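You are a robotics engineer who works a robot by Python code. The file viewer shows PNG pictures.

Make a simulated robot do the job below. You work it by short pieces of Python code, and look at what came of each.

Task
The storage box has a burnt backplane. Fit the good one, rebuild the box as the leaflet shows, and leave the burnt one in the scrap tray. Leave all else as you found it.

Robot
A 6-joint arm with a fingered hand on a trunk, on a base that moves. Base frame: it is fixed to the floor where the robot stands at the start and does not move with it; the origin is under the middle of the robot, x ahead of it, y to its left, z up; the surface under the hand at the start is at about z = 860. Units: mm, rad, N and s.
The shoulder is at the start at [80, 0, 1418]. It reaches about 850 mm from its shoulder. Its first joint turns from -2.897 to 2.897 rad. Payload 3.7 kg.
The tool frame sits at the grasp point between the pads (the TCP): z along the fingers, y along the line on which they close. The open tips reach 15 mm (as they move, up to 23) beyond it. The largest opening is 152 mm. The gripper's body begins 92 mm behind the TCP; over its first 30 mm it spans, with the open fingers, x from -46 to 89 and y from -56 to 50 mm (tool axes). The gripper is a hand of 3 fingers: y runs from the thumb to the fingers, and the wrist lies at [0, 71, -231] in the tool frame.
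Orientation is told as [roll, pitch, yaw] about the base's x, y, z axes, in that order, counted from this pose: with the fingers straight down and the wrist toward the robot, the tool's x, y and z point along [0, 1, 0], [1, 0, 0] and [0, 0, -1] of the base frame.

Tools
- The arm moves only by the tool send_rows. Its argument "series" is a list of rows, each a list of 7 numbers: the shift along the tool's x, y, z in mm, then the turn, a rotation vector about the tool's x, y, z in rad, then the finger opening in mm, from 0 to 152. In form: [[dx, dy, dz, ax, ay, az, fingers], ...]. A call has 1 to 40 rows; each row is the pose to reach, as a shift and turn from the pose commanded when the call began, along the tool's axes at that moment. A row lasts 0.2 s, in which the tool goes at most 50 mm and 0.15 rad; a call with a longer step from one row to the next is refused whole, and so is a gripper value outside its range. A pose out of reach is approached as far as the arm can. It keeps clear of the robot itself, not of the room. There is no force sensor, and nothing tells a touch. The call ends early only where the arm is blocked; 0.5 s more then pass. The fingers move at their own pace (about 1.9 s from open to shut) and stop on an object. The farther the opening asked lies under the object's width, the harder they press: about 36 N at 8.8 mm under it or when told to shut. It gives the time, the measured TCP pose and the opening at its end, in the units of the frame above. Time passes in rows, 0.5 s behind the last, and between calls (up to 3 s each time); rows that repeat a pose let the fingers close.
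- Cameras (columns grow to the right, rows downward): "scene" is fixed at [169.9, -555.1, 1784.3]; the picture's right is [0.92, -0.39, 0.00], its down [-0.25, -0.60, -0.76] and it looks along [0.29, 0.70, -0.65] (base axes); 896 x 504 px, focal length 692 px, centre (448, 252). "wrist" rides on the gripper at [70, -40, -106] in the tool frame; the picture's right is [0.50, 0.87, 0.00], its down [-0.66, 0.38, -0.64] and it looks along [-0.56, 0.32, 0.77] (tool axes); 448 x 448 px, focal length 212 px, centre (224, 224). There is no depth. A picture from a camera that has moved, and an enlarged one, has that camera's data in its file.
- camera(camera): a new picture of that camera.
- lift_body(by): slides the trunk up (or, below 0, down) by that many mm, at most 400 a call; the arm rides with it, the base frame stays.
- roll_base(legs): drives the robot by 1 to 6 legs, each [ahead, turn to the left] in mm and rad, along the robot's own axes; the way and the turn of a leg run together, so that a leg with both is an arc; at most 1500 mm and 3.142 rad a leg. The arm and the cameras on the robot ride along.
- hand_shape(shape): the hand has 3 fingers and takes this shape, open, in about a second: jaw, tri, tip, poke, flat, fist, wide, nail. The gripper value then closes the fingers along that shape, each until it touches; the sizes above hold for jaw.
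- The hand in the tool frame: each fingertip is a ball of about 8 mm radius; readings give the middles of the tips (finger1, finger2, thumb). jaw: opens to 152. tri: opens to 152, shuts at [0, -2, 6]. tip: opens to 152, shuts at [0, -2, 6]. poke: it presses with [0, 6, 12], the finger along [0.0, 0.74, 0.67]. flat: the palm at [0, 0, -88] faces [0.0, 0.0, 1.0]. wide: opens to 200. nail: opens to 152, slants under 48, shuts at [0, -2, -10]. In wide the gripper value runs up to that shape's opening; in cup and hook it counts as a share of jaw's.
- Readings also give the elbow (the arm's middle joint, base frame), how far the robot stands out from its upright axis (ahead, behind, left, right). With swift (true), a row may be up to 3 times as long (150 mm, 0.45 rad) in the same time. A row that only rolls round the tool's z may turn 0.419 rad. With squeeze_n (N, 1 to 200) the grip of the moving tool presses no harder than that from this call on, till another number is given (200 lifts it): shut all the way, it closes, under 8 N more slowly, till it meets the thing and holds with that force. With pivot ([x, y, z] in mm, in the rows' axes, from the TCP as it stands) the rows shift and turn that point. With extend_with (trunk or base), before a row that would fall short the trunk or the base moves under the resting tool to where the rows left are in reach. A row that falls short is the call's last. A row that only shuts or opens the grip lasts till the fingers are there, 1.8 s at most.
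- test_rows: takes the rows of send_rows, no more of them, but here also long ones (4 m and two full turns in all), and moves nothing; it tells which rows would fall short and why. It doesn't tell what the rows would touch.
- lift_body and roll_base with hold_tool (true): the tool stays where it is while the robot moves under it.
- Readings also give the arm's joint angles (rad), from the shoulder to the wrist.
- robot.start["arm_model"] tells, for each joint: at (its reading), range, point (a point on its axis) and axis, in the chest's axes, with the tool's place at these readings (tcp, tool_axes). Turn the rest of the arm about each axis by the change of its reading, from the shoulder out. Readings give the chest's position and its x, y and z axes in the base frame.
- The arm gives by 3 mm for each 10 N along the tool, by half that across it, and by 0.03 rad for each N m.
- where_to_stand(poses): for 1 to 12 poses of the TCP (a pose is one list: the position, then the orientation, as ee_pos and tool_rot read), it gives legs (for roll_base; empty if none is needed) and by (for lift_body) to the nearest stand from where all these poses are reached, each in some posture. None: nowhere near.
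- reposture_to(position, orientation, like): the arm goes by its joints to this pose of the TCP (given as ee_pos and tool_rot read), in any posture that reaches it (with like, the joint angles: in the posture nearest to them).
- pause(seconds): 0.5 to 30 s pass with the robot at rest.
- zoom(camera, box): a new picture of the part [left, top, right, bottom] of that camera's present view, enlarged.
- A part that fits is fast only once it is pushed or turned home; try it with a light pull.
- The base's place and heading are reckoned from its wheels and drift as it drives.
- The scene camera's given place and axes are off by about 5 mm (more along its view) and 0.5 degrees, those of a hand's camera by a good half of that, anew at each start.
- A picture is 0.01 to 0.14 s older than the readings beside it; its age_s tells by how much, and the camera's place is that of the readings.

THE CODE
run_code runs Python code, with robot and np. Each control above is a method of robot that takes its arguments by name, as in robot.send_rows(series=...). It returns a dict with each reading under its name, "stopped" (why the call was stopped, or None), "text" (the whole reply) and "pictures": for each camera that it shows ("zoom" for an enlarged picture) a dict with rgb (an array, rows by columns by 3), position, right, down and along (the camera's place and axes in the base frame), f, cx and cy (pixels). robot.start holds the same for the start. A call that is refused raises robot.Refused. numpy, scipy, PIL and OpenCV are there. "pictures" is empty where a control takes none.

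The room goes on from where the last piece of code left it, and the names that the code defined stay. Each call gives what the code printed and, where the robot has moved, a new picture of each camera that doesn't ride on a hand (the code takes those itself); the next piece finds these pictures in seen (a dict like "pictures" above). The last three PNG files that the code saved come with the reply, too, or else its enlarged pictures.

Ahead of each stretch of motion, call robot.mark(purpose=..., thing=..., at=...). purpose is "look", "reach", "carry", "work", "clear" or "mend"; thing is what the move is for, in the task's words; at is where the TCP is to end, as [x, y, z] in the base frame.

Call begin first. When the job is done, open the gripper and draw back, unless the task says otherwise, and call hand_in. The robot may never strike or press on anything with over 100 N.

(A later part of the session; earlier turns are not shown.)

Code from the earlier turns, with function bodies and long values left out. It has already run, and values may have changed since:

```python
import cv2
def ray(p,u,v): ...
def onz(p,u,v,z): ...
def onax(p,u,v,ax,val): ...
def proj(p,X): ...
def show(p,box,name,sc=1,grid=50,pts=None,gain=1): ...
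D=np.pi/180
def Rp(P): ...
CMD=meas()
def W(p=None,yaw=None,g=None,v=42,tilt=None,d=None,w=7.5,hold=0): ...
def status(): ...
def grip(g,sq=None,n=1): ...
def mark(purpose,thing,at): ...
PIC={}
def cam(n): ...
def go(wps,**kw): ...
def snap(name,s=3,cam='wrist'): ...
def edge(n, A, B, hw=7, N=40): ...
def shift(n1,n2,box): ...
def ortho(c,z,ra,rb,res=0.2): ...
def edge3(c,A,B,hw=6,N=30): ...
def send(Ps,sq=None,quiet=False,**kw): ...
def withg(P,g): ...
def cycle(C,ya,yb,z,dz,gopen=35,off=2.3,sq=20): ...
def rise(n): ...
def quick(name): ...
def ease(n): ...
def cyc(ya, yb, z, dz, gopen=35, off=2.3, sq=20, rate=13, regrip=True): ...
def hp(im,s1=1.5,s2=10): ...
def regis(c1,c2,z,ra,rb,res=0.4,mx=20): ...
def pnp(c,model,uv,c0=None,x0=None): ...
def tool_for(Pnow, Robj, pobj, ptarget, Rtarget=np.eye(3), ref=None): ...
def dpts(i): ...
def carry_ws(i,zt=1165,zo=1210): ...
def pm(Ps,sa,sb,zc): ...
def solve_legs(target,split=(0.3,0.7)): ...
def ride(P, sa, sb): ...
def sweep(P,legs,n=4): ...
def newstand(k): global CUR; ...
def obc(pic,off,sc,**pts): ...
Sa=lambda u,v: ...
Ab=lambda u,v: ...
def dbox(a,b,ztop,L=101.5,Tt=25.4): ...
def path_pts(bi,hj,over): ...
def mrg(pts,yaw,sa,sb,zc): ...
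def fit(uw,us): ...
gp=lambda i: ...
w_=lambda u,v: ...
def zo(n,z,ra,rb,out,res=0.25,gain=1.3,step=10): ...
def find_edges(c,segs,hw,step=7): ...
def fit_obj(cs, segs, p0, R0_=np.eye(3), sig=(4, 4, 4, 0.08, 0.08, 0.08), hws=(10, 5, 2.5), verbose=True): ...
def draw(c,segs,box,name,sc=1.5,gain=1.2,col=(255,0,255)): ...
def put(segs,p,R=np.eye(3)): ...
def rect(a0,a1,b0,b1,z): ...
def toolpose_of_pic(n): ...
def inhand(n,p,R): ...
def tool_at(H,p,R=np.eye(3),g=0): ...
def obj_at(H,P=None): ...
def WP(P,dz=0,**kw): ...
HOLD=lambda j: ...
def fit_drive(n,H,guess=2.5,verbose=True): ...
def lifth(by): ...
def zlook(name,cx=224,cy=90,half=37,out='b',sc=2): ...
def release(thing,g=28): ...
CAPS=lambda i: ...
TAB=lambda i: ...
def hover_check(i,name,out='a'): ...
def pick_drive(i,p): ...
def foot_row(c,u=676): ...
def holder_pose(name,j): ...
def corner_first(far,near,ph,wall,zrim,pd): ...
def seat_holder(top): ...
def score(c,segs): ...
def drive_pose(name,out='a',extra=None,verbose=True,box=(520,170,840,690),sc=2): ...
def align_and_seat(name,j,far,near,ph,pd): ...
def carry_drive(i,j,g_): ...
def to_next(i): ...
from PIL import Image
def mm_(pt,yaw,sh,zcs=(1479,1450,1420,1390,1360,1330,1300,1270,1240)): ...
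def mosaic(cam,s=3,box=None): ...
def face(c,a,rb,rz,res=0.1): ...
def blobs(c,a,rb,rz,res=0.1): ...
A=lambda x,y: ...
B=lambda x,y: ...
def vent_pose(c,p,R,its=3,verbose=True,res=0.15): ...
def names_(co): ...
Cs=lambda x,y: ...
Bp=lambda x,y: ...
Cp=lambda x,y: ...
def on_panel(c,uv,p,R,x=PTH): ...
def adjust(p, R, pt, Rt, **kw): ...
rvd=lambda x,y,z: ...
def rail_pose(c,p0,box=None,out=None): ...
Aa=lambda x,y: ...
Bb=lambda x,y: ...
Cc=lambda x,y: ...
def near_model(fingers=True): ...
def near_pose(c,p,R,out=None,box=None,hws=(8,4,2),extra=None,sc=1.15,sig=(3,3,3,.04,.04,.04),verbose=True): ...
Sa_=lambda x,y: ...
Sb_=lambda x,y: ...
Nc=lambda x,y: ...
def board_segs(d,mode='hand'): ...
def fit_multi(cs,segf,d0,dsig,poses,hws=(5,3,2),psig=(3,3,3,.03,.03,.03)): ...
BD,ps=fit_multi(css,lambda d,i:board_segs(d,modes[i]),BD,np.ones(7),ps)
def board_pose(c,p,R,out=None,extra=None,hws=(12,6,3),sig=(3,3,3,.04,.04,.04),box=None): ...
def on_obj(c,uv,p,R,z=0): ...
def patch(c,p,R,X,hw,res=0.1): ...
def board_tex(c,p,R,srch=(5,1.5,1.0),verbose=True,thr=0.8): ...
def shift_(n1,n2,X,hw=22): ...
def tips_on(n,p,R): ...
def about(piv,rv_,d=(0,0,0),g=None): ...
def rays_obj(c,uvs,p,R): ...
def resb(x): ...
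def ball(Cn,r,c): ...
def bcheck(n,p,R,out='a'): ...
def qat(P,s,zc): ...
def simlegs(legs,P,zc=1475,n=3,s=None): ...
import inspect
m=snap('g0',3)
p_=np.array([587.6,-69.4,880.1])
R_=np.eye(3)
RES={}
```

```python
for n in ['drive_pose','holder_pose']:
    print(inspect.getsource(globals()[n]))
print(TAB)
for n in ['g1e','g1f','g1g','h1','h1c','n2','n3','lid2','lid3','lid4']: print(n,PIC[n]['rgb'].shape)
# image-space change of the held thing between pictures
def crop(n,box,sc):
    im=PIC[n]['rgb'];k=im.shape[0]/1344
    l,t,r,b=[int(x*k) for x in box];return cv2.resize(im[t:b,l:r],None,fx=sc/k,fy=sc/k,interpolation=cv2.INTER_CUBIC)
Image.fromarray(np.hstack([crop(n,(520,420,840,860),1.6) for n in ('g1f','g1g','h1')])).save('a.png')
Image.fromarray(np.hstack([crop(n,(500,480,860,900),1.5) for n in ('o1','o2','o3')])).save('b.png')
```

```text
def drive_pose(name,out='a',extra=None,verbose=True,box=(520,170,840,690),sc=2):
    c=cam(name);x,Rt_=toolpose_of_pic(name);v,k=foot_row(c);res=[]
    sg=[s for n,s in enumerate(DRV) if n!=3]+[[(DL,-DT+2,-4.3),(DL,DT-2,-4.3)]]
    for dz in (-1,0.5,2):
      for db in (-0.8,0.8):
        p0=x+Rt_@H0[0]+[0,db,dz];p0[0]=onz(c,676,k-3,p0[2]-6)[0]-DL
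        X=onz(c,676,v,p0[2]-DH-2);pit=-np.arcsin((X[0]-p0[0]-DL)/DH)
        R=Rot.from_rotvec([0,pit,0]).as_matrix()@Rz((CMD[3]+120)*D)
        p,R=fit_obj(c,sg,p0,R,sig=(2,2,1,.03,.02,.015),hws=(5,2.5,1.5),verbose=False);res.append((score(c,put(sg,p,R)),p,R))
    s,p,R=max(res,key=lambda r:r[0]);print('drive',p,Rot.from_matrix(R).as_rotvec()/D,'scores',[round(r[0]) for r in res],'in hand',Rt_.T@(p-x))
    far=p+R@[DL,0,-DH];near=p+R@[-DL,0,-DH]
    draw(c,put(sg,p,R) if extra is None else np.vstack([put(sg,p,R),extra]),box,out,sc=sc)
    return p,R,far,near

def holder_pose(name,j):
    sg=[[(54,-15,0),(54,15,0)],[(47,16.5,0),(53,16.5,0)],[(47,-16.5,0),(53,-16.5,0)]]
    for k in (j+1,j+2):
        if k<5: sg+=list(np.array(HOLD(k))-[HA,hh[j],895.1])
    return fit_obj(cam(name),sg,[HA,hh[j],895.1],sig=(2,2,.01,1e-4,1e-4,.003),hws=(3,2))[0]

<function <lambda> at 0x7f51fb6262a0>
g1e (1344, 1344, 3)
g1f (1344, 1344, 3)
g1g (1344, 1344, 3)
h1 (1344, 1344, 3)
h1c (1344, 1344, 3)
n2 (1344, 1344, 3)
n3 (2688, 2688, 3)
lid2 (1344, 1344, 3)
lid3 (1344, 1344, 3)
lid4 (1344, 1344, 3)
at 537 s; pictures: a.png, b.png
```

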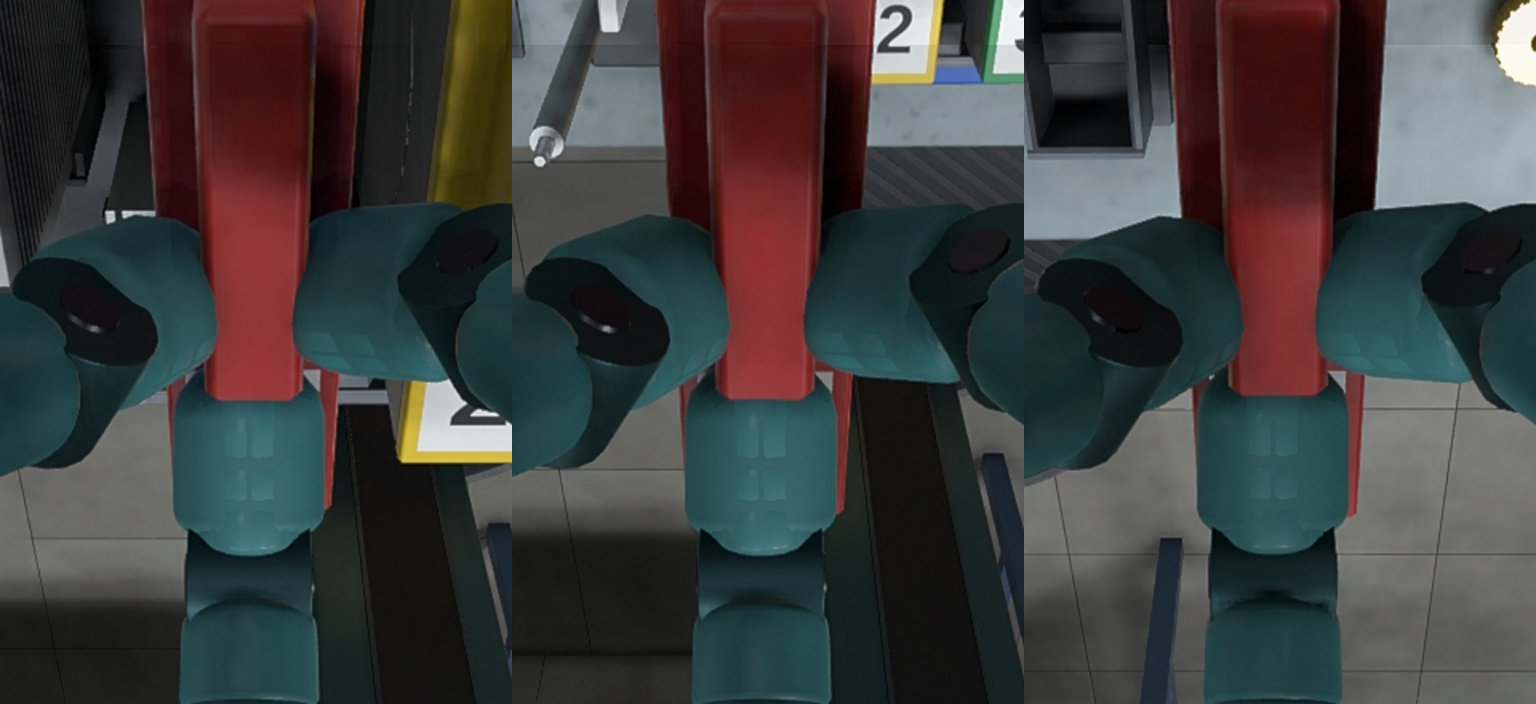

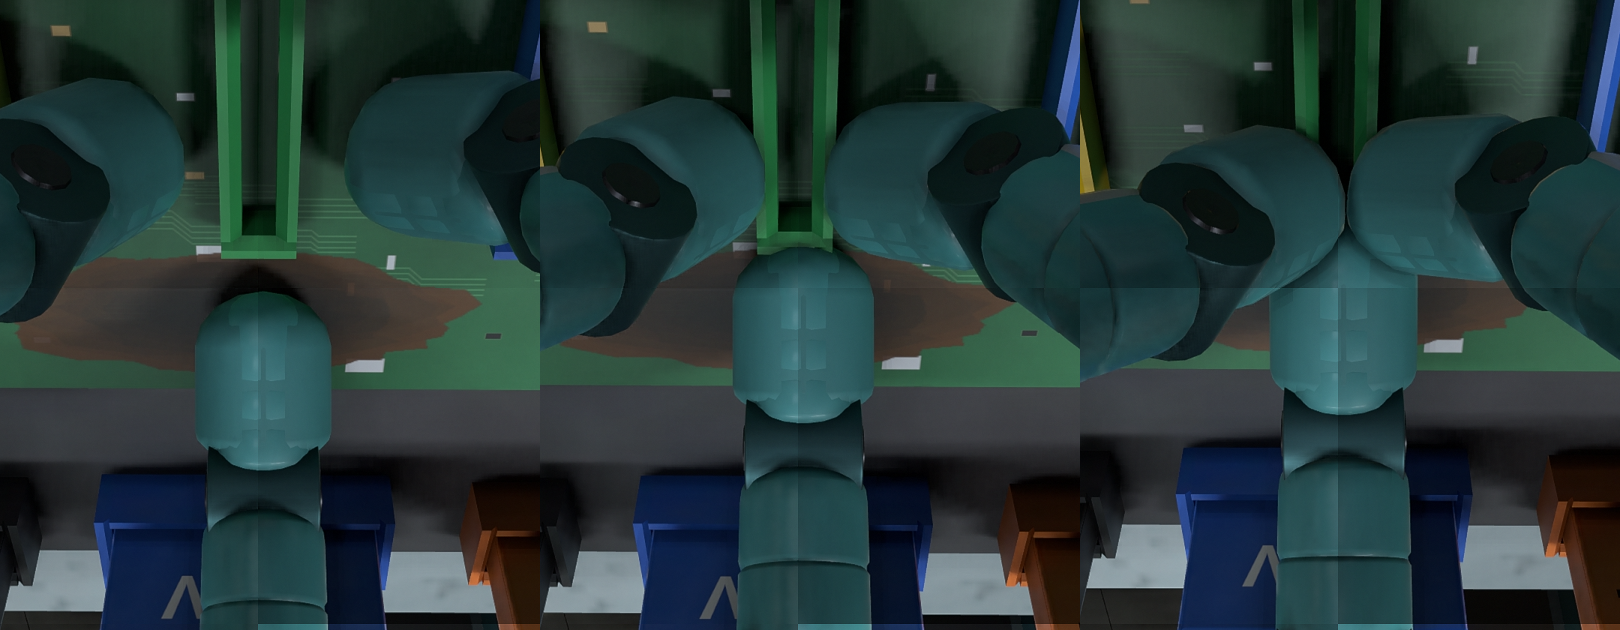

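```python
def warp_to(n_from,n_to,z):
    c1,c2=cam(n_from),cam(n_to);h=1344;k1=c1['rgb'].shape[0]/h;k2=c2['rgb'].shape[0]/h
    uv=np.array([[300,300],[1000,300],[1000,900],[300,900]],float)
    X=np.array([onz(c1,u*k1,v*k1,z) for u,v in uv]);uv2=proj(c2,X)/k2
    Hm=cv2.getPerspectiveTransform(uv.astype('f4'),uv2.astype('f4'))
    return cv2.warpPerspective(cv2.resize(c1['rgb'],(h,h),interpolation=cv2.INTER_AREA),Hm,(h,h)),cv2.resize(c2['rgb'],(h,h),interpolation=cv2.INTER_AREA)
A_,B_=warp_to('o2','o3',878)
g=lambda im:cv2.cvtColor(im,cv2.COLOR_RGB2GRAY)
im=np.dstack([g(A_),g(B_),g(B_)]);im=(255*(im/255.)**.7).astype(np.uint8)
Image.fromarray(im[60:1000]).save('a.png')
A_,B_=warp_to('o9','o10',878)
im=np.dstack([g(A_),g(B_),g(B_)]);im=(255*(im/255.)**.7).astype(np.uint8)
Image.fromarray(im[60:1000]).save('b.png')
```

```text
at 537 s; pictures: a.png, b.png
```

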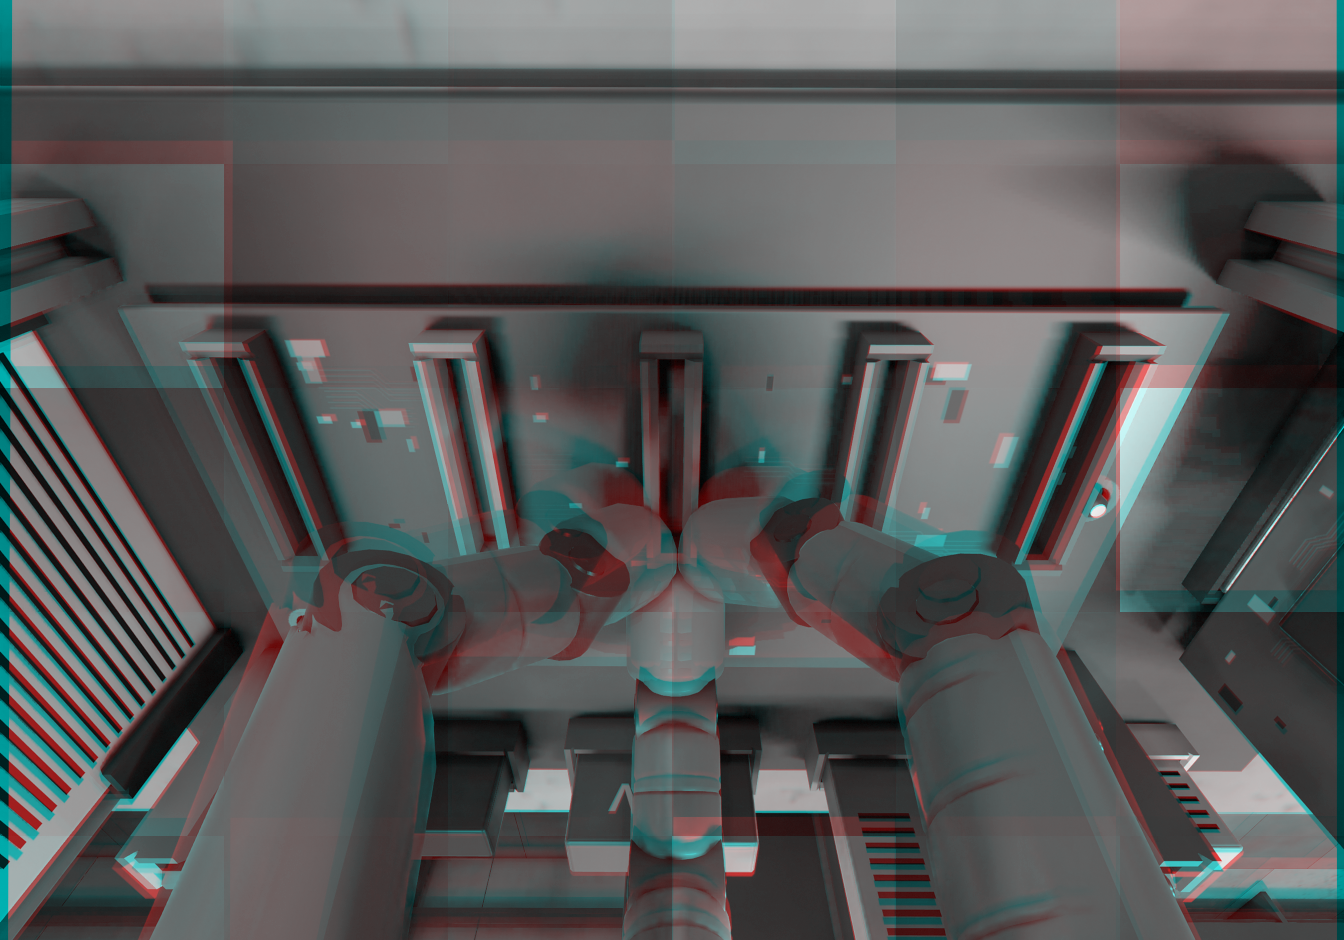

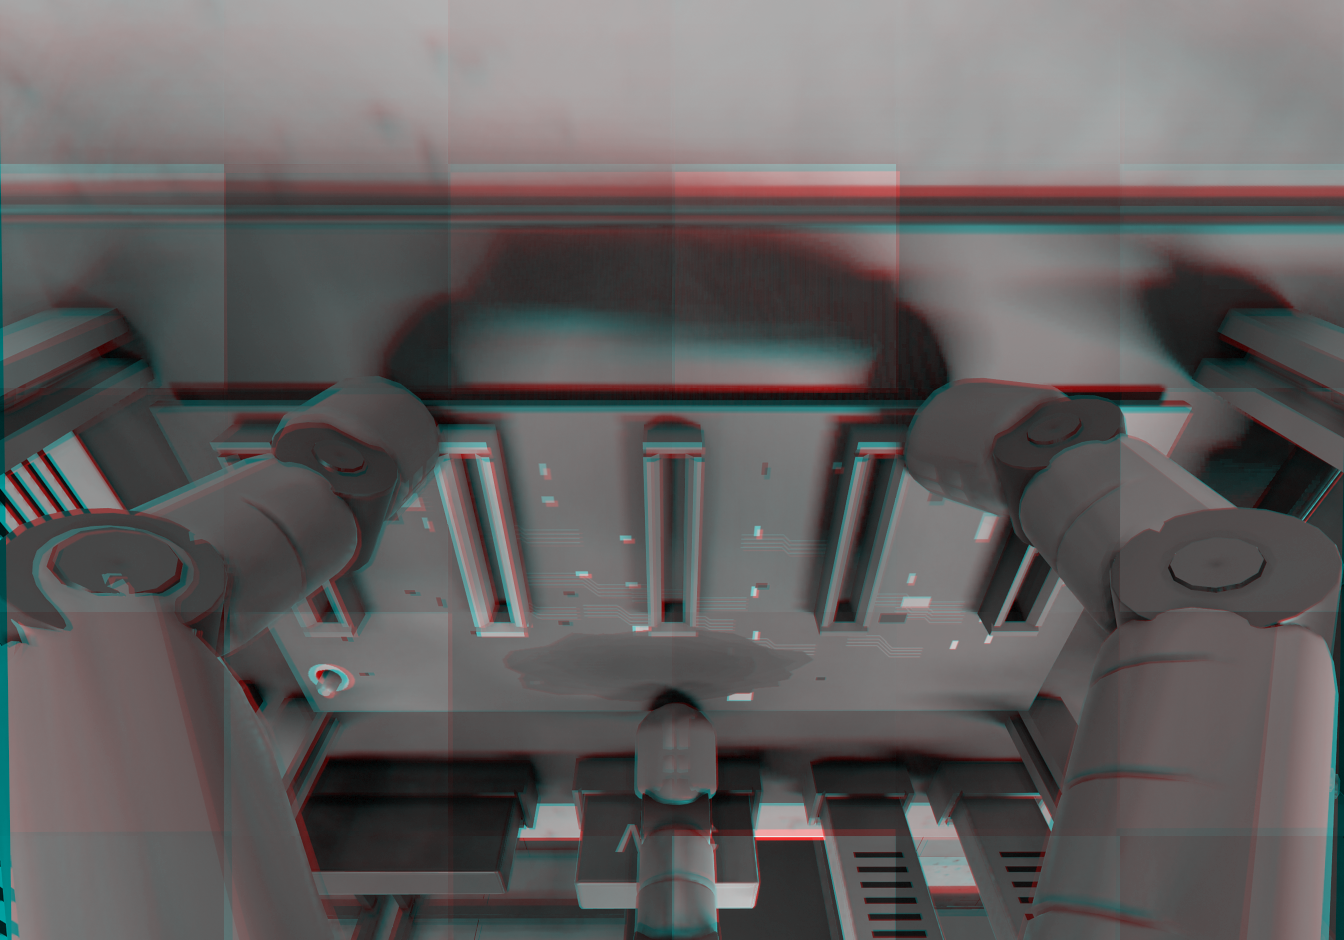

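```python
def ballviz(n,box,sc,gain=1.5):
    c=cam(n);p,R=RES[n];k=c['rgb'].shape[0]/1344
    draw(c,put(board_segs(BD,'all'),p,R),np.array(box)*k,'t',sc=sc/k,gain=gain)
    im=np.array(Image.open('t.png'));x_,Rt_=toolpose_of_pic(n)
    for t in np.array(PIC[n]['st']['fingertips']):
        X=x_+Rt_@t;u=proj(c,X);rr=c['f']*8/((X-c['position'])@c['along'])
        q=((u/k-box[:2])*sc).astype(int);cv2.circle(im,tuple(int(v) for v in q),int(rr/k*sc),(255,255,0),1)
    return im
box=np.array([520,480,830,800])
Image.fromarray(np.hstack([ballviz(n,box,2.6) for n in ('o2','o3')])).save('a.png')
box=np.array([400,330,1150,800])
Image.fromarray(ballviz('o15',box,2.0)).save('b.png')
box=np.array([200,330,1150,900])
Image.fromarray(ballviz('o7',box,1.6)).save('c.png')
```

```text
at 537 s; pictures: b.png, t.png, c.png
```

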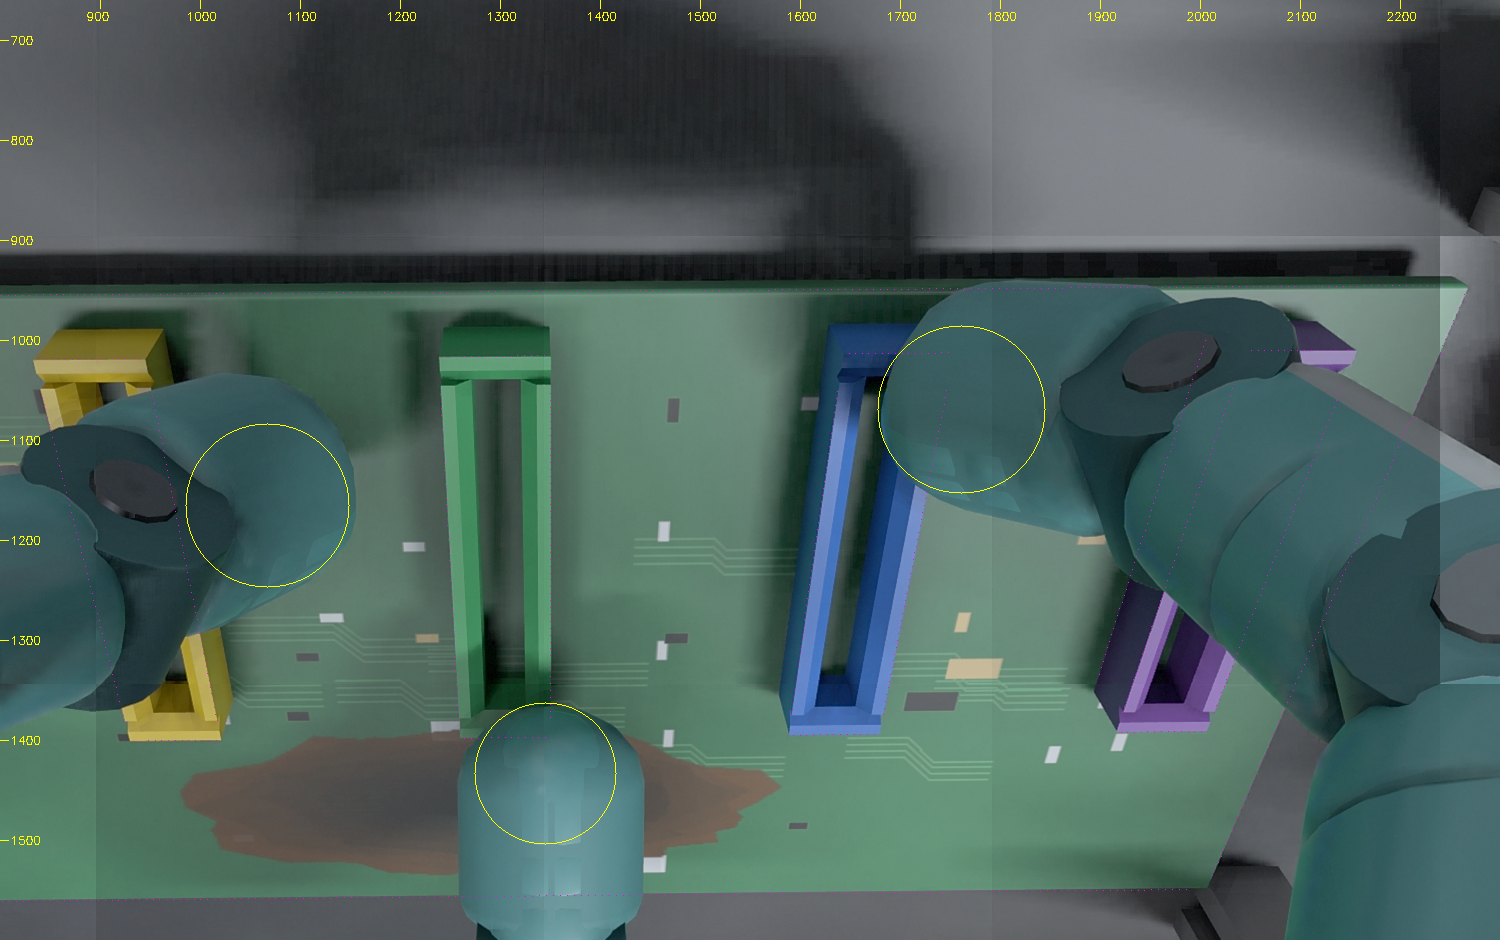

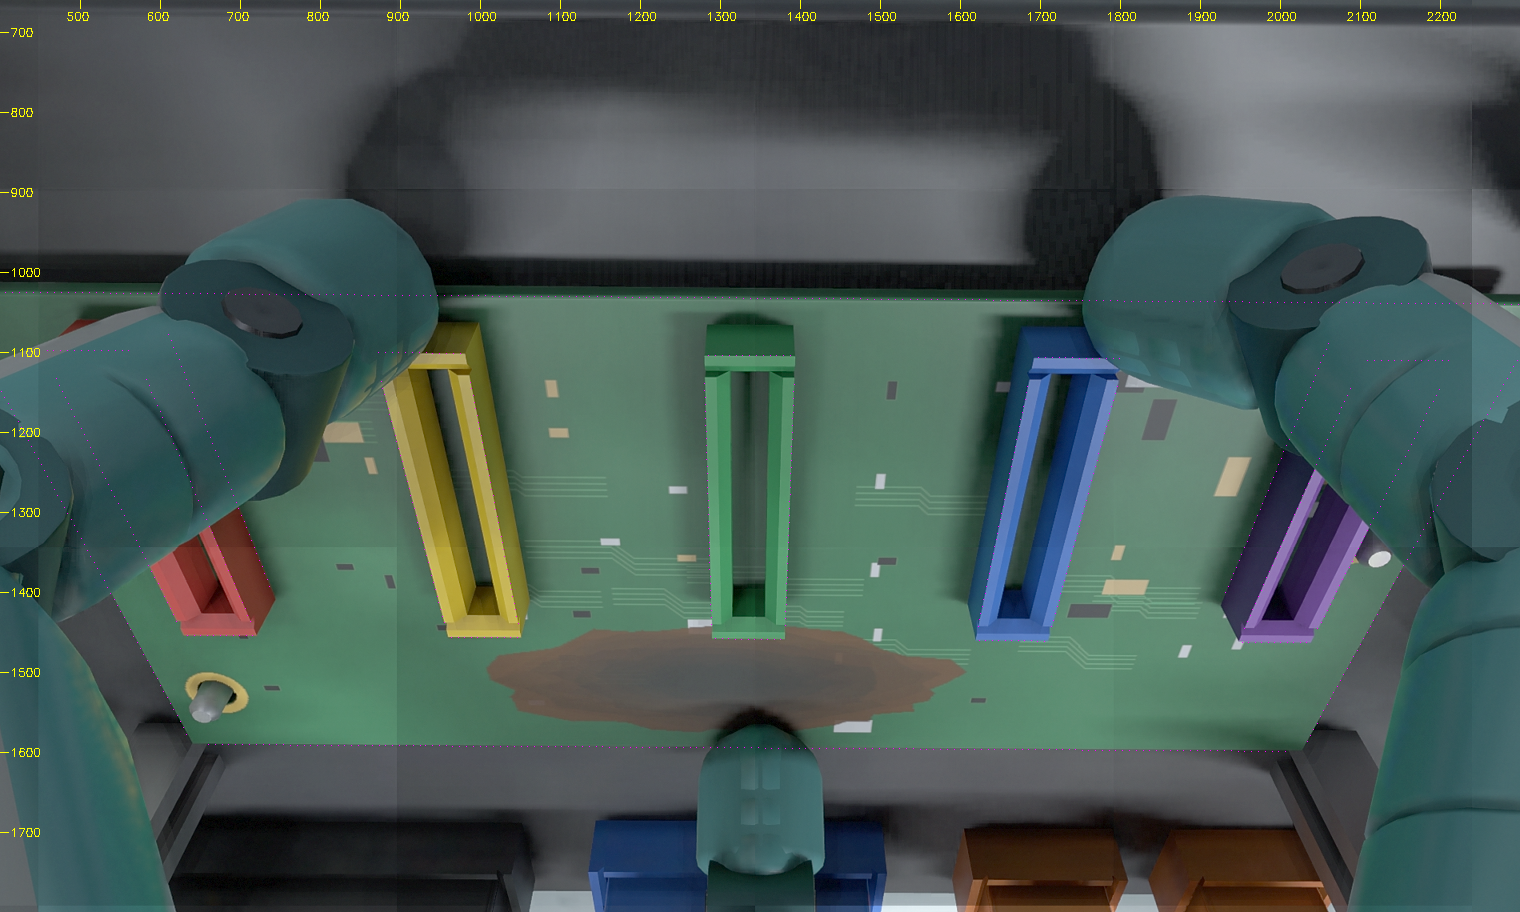

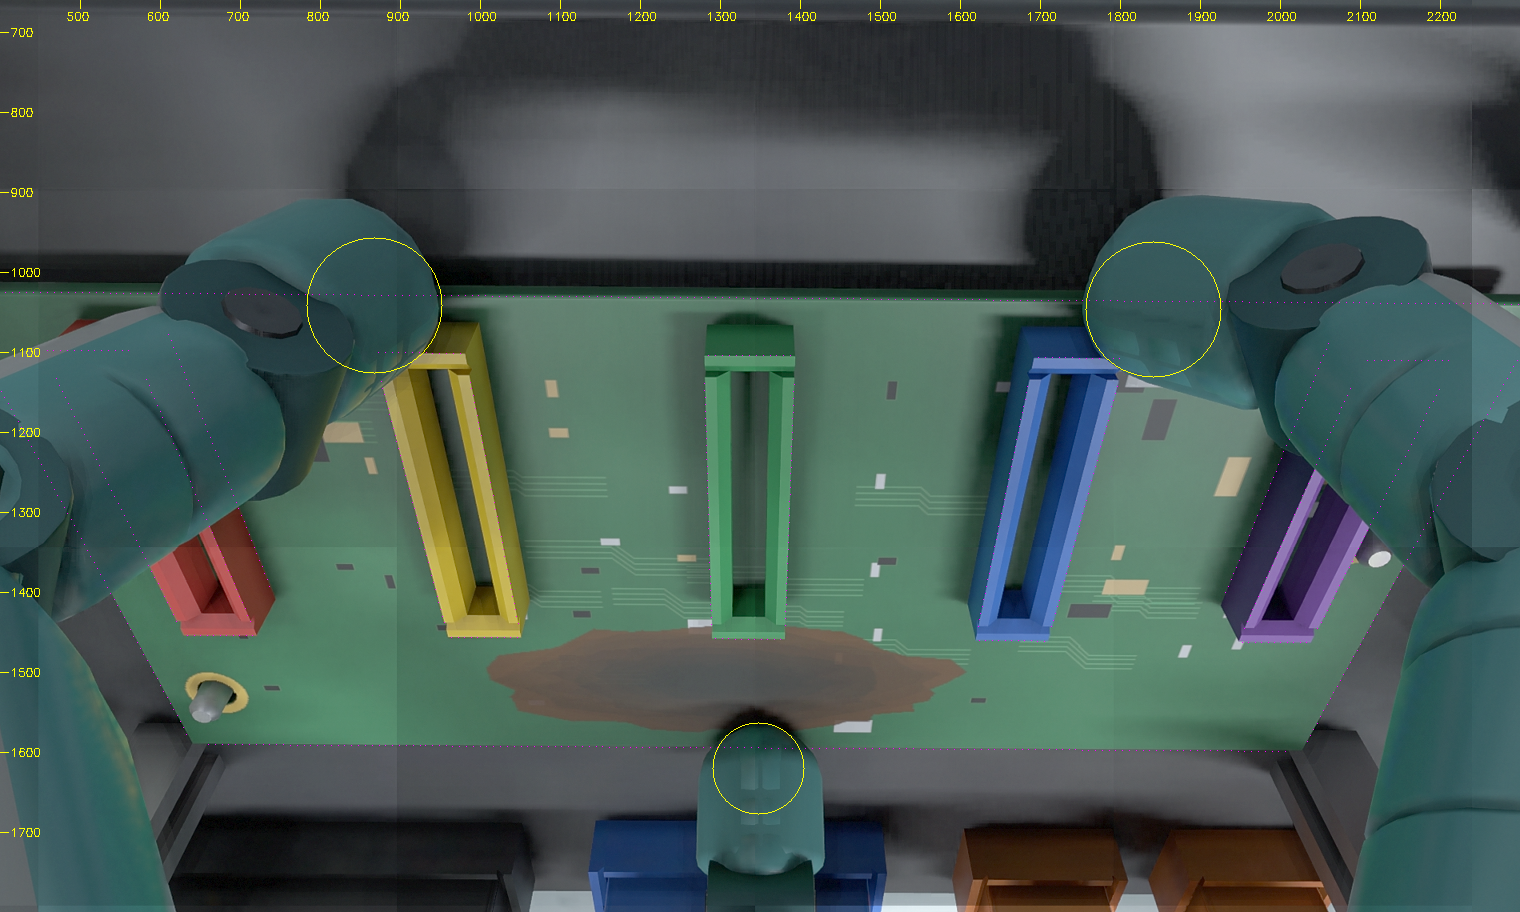

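```python
def capfit(n,uv,fi,offs=(8,9.5,11)):
    c=cam(n);x_,Rt_=toolpose_of_pic(n);k=c['rgb'].shape[0]/1344
    o,d=ray(c,uv[0]*k,uv[1]*k);o=Rt_.T@(o-x_);d=Rt_.T@d
    t=np.array(PIC[n]['st']['fingertips'][fi]);az=[30*D,150*D,-90*D][fi]
    e=np.array([np.cos(az),np.sin(az),0]);nn=np.array([-e[1],e[0],0]);nn*=np.sign(nn@o)
    for off in offs:
        X=o+d*(off-nn@o)/(nn@d);dr,dz=X@e-t@e,t[2]-X[2]
        print(n,fi,'off',off,'cap r %.1f z %.1f | tip r %.1f z %.1f | len %.1f slant %.0f'%(X@e,X[2],t@e,t[2],np.hypot(dr,dz),np.degrees(np.arctan2(dr,dz))))
capfit('g0',(790/.9,515/.9),0);capfit('g0',(417/.9,515/.9),2)
capfit('o7',(200+1322/1.6,330+267/1.6),0);capfit('o7',(200+263/1.6,330+312/1.6),2)
capfit('o2',(500+(992-540)/1.5,480+150/1.5),0);capfit('o2',(500+(632-540)/1.5,480+186/1.5),2)
print(PIC['o2']['st']['fingertips'])
m=PIC['S200'];show(m,(1400,930,1800,1230),'a',sc=3.5,grid=50,gain=1.3)
```

```text
g0 0 off 8 cap r 42.0 z -15.8 | tip r 19.5 z -10.7 | len 23.1 slant 77
g0 0 off 9.5 cap r 42.0 z -18.0 | tip r 19.5 z -10.7 | len 23.6 slant 72
g0 0 off 11 cap r 41.9 z -20.1 | tip r 19.5 z -10.7 | len 24.3 slant 67
g0 2 off 8 cap r 43.2 z -16.8 | tip r 21.0 z -11.4 | len 22.8 slant 76
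g0 2 off 9.5 cap r 43.1 z -18.9 | tip r 21.0 z -11.4 | len 23.4 slant 71
g0 2 off 11 cap r 43.1 z -21.0 | tip r 21.0 z -11.4 | len 24.1 slant 66
o7 0 off 8 cap r 65.6 z -13.7 | tip r 52.9 z 5.4 | len 22.9 slant 34
o7 0 off 9.5 cap r 65.0 z -15.9 | tip r 52.9 z 5.4 | len 24.5 slant 30
o7 0 off 11 cap r 64.4 z -18.1 | tip r 52.9 z 5.4 | len 26.1 slant 26
o7 2 off 8 cap r 58.8 z -16.1 | tip r 52.1 z 6.0 | len 23.1 slant 17
o7 2 off 9.5 cap r 58.3 z -18.2 | tip r 52.1 z 6.0 | len 25.0 slant 14
o7 2 off 11 cap r 57.9 z -20.3 | tip r 52.1 z 6.0 | len 27.0 slant 12
o2 0 off 8 cap r 30.1 z -8.5 | tip r 13.2 z 6.0 | len 22.3 slant 49
o2 0 off 9.5 cap r 30.4 z -10.8 | tip r 13.2 z 6.0 | len 24.0 slant 46
o2 0 off 11 cap r 30.6 z -13.1 | tip r 13.2 z 6.0 | len 25.9 slant 42
o2 2 off 8 cap r 26.9 z -13.6 | tip r 14.9 z 5.6 | len 22.6 slant 32
o2 2 off 9.5 cap r 27.2 z -15.8 | tip r 14.9 z 5.6 | len 24.7 slant 30
o2 2 off 11 cap r 27.5 z -18.0 | tip r 14.9 z 5.6 | len 26.7 slant 28
[[11.4, 6.7, 6.0], [-10.7, 5.3, 5.9], [0.5, -14.9, 5.6]]
at 537 s; pictures: a.png
```

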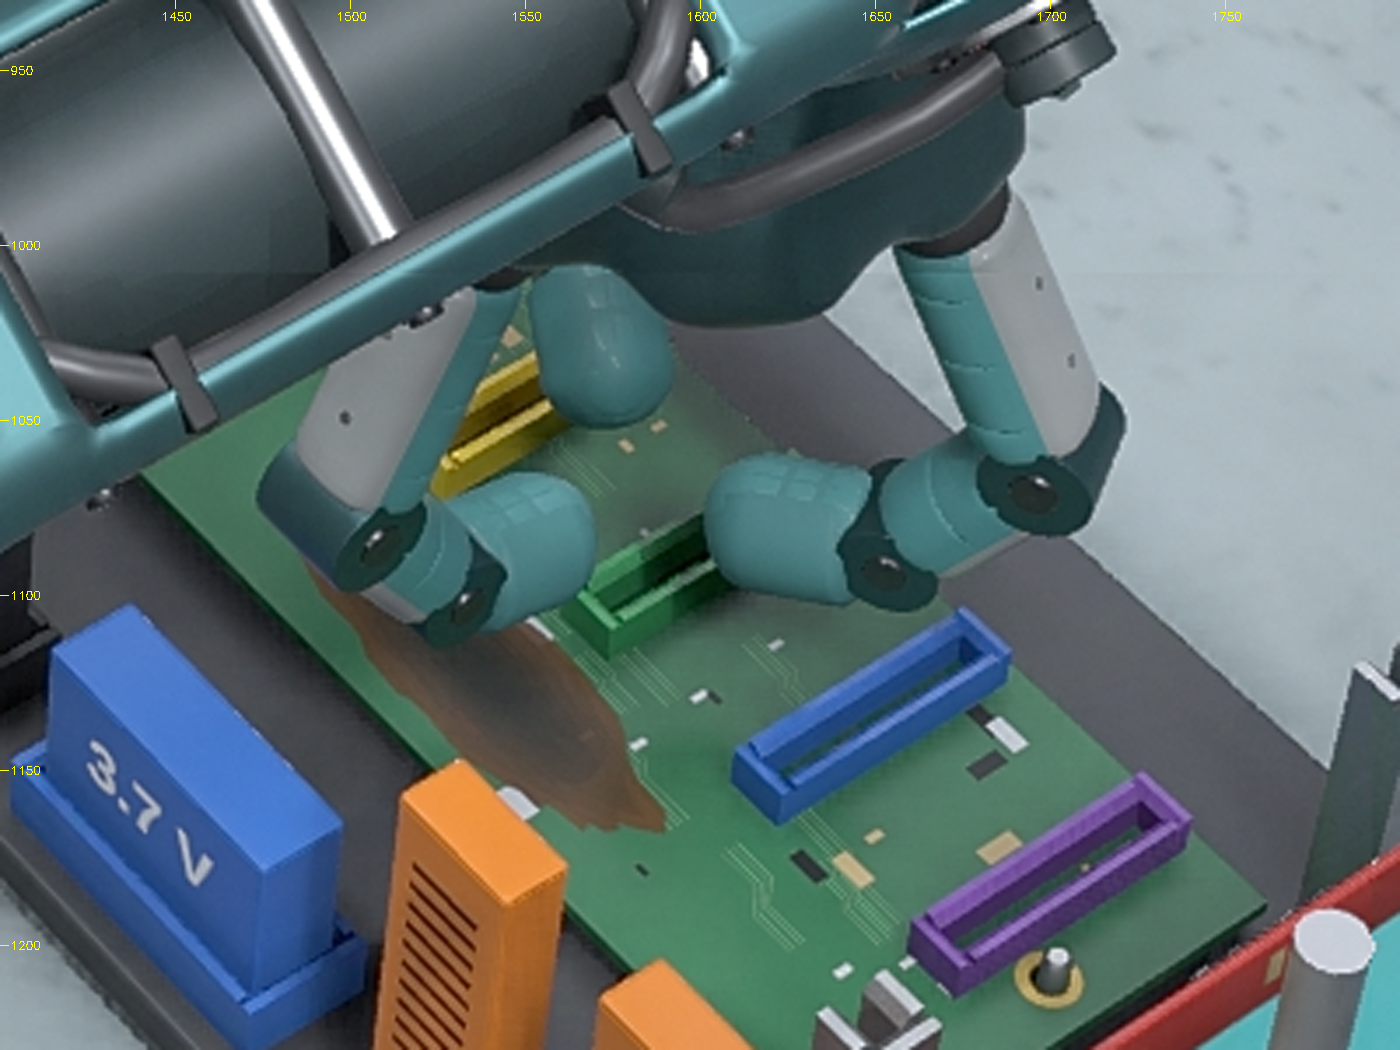

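```python
capfit('g0',(1007/.9,565/.9),0,(9.5,11,12.5));capfit('g0',(201/.9,567/.9),2,(9.5,11,12.5))
cS=cam('S200');cW=cam('g0');x_,Rt_=toolpose_of_pic('g0')
print('tcp',x_)
# triangulate caps of finger 1 seen in both? (the scene camera sees the other side); intersect with the side planes instead
def capS(uv,az,offs=(8,9.5,11)):
    o,d=ray(cS,*uv);e=np.array([np.cos(az*D),np.sin(az*D),0]);nn=np.array([-e[1],e[0],0]);nn*=np.sign(nn@(o-x_))
    for off in offs:
        X=o+d*(off-nn@(o-x_))/(nn@d)-x_;print(az,off,'r %.1f up %.1f'%(X@e,X[2]))
for uv in ((1400+468/3.5,930+603/3.5),(1400+380/3.5,930+548/3.5)): capS(uv,180)
for uv in ((1400+885/3.5,930+573/3.5),(1400+1035/3.5,930+492/3.5)): capS(uv,-60)
print('battery top corners',[onz(cS,1400+u/3.5,930+v/3.5,918).round(1) for u,v in ((130,603),(342,818),(265,867),(53,648))])
print(onax(cS,1400+342/3.5,930+818/3.5,0,511.5))
m=snap('g0z',6);show(m,(700,850,2000,1900),'a',sc=1.1,gain=1.4,grid=100)
```

```text
g0 0 off 9.5 cap r 62.3 z -46.7 | tip r 19.5 z -10.7 | len 55.9 slant 50
g0 0 off 11 cap r 61.7 z -48.1 | tip r 19.5 z -10.7 | len 56.4 slant 48
g0 0 off 12.5 cap r 61.2 z -49.5 | tip r 19.5 z -10.7 | len 56.9 slant 47
g0 2 off 9.5 cap r 62.9 z -47.5 | tip r 21.0 z -11.4 | len 55.3 slant 49
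g0 2 off 11 cap r 62.3 z -48.9 | tip r 21.0 z -11.4 | len 55.8 slant 48
g0 2 off 12.5 cap r 61.8 z -50.3 | tip r 21.0 z -11.4 | len 56.4 slant 46
tcp [585.41 -67.93 904.22]
180 8 r 39.9 up 16.4
180 9.5 r 41.4 up 18.9
180 11 r 42.9 up 21.5
180 8 r 59.5 up 43.0
180 9.5 r 61.0 up 45.4
180 11 r 62.5 up 47.9
-60 8 r 43.4 up 17.6
-60 9.5 r 43.6 up 19.4
-60 11 r 43.9 up 21.1
-60 8 r 63.3 up 46.0
-60 9.5 r 63.6 up 47.7
-60 11 r 63.8 up 49.4
battery top corners [array([505.4, -44.2, 918. ]), array([505.5, -94.5, 918. ]), array([490.6, -94.8, 918. ]), array([490.5, -44.2, 918. ])]
[511.5  -88.32 907.01]
at 537 s; pictures: a.png
```

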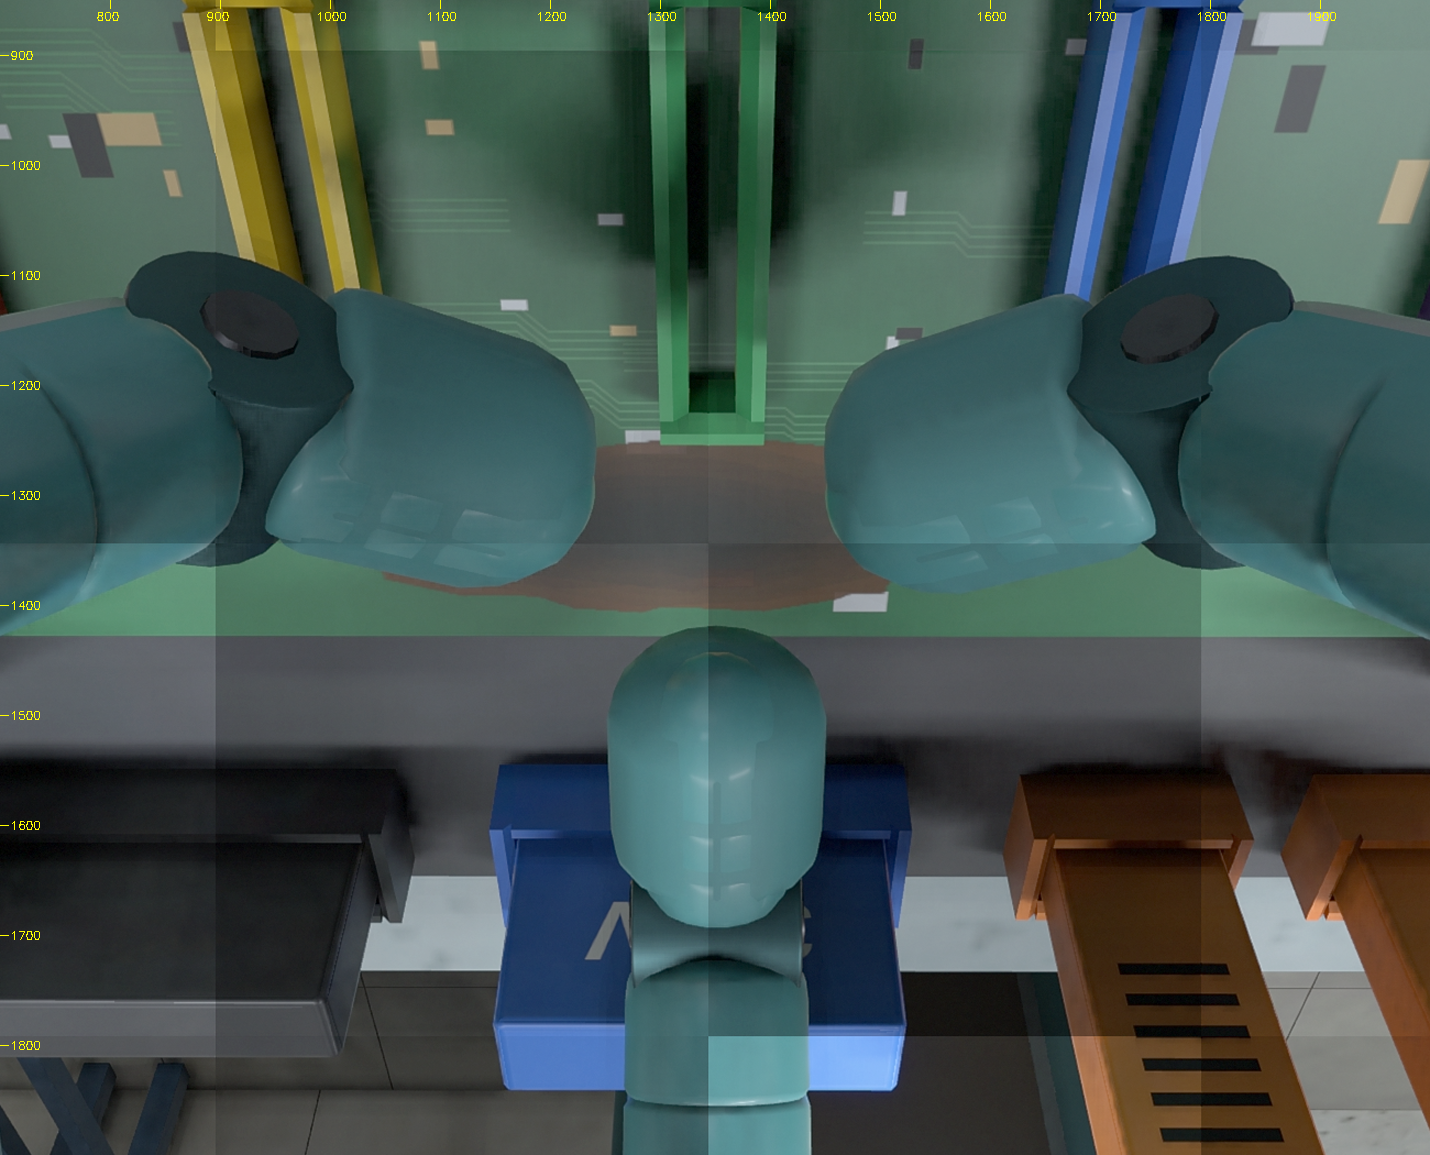

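```python
mark('reach','burnt backplane',[586,-68.6,876.5])
go([W([586.2,-68.6,882],v=12),W([586.2,-68.6,876.5],v=4)],smooth=1)
pB_,RB_=bcheck('g2n',np.array([587.3,-68.2,879.8]),np.eye(3))
```

```text
rows 5 min margin 0.61 at row 0 [ 586.43  -68.6   898.31 -120.  ] q [0.33, -0.13, 0.0, 1.82, 0.64, -1.4, 1.98] max dq 0.04
t 538.1 stop None meas [ 585.6   -67.87  878.9  -119.97   -0.02   -0.4    26.6 ] err [-0.6   0.73  2.4   0.03 -0.02 -0.4 ] trunk 1474.1 q [0.33, -0.129, 0.0, 1.747, 0.646, -1.332, 1.934] tips [[18.0, 10.4, -10.4], [-18.3, 11.3, -10.6], [-0.5, -21.3, -9.9]]
board [586.91 -68.36 879.35] [-0.2   0.09  0.13] n 10 inl 10 med 0.34
rel [-1.22  0.3  -0.36]
[[9.0, -17.8, 10.1], [-22.8, -0.3, 10.0], [9.0, 18.9, 9.7]]
at 538 s; pictures: scene, a.png
```

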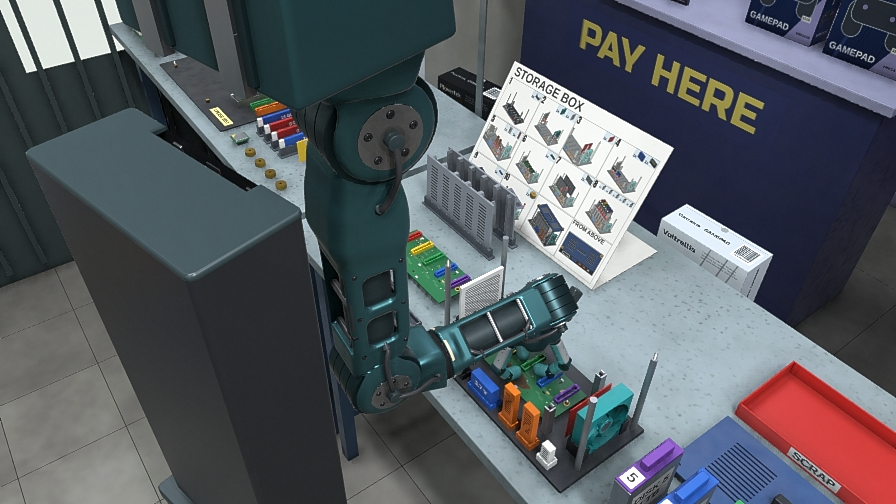

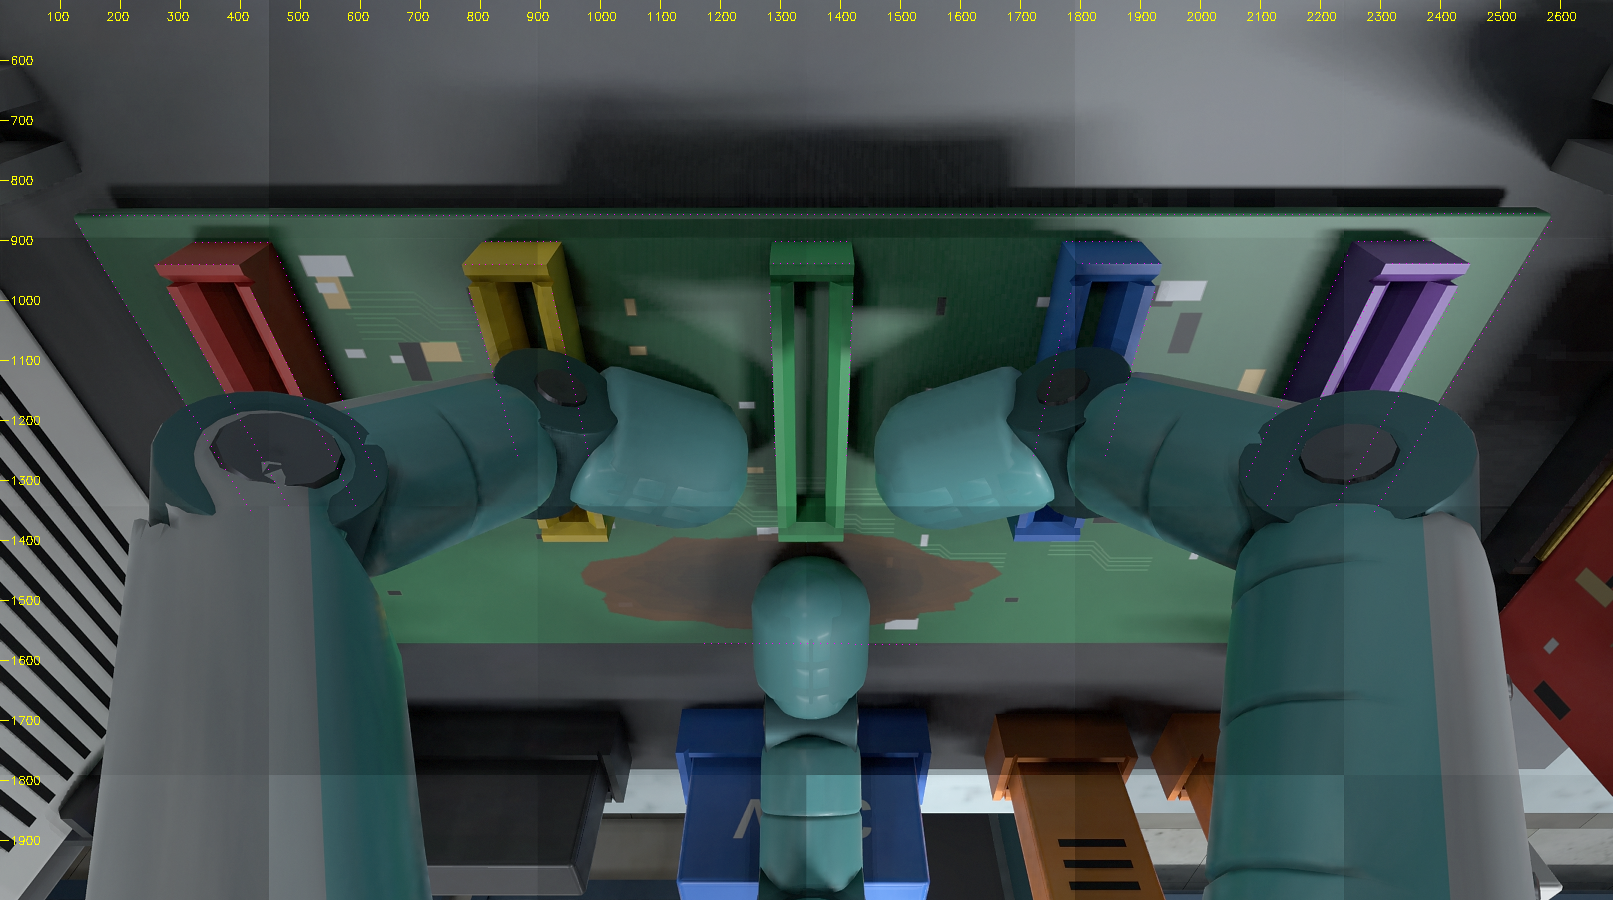

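```python
grip(0,15)
pB_,RB_=bcheck('g3n',pB_,RB_)
```

```text
t 538.8 stop None meas [ 586.12  -68.24  879.16 -119.97   -0.18   -0.34   11.3 ] err [-0.08  0.36  2.66  0.03 -0.18 -0.34] trunk 1474.1 q [0.328, -0.129, 0.0, 1.749, 0.642, -1.333, 1.937] tips [[13.3, 7.6, -9.0], [-11.9, 6.8, -9.0], [-0.1, -15.0, -8.9]]
board [586.88 -68.11 879.3 ] [-0.13  0.13  0.08] n 11 inl 11 med 0.39
rel [-0.65  0.07  0.47]
[[7.0, -13.2, 9.6], [-14.4, 0.2, 9.4], [6.7, 13.1, 9.4]]
at 539 s; pictures: scene, a.png
```

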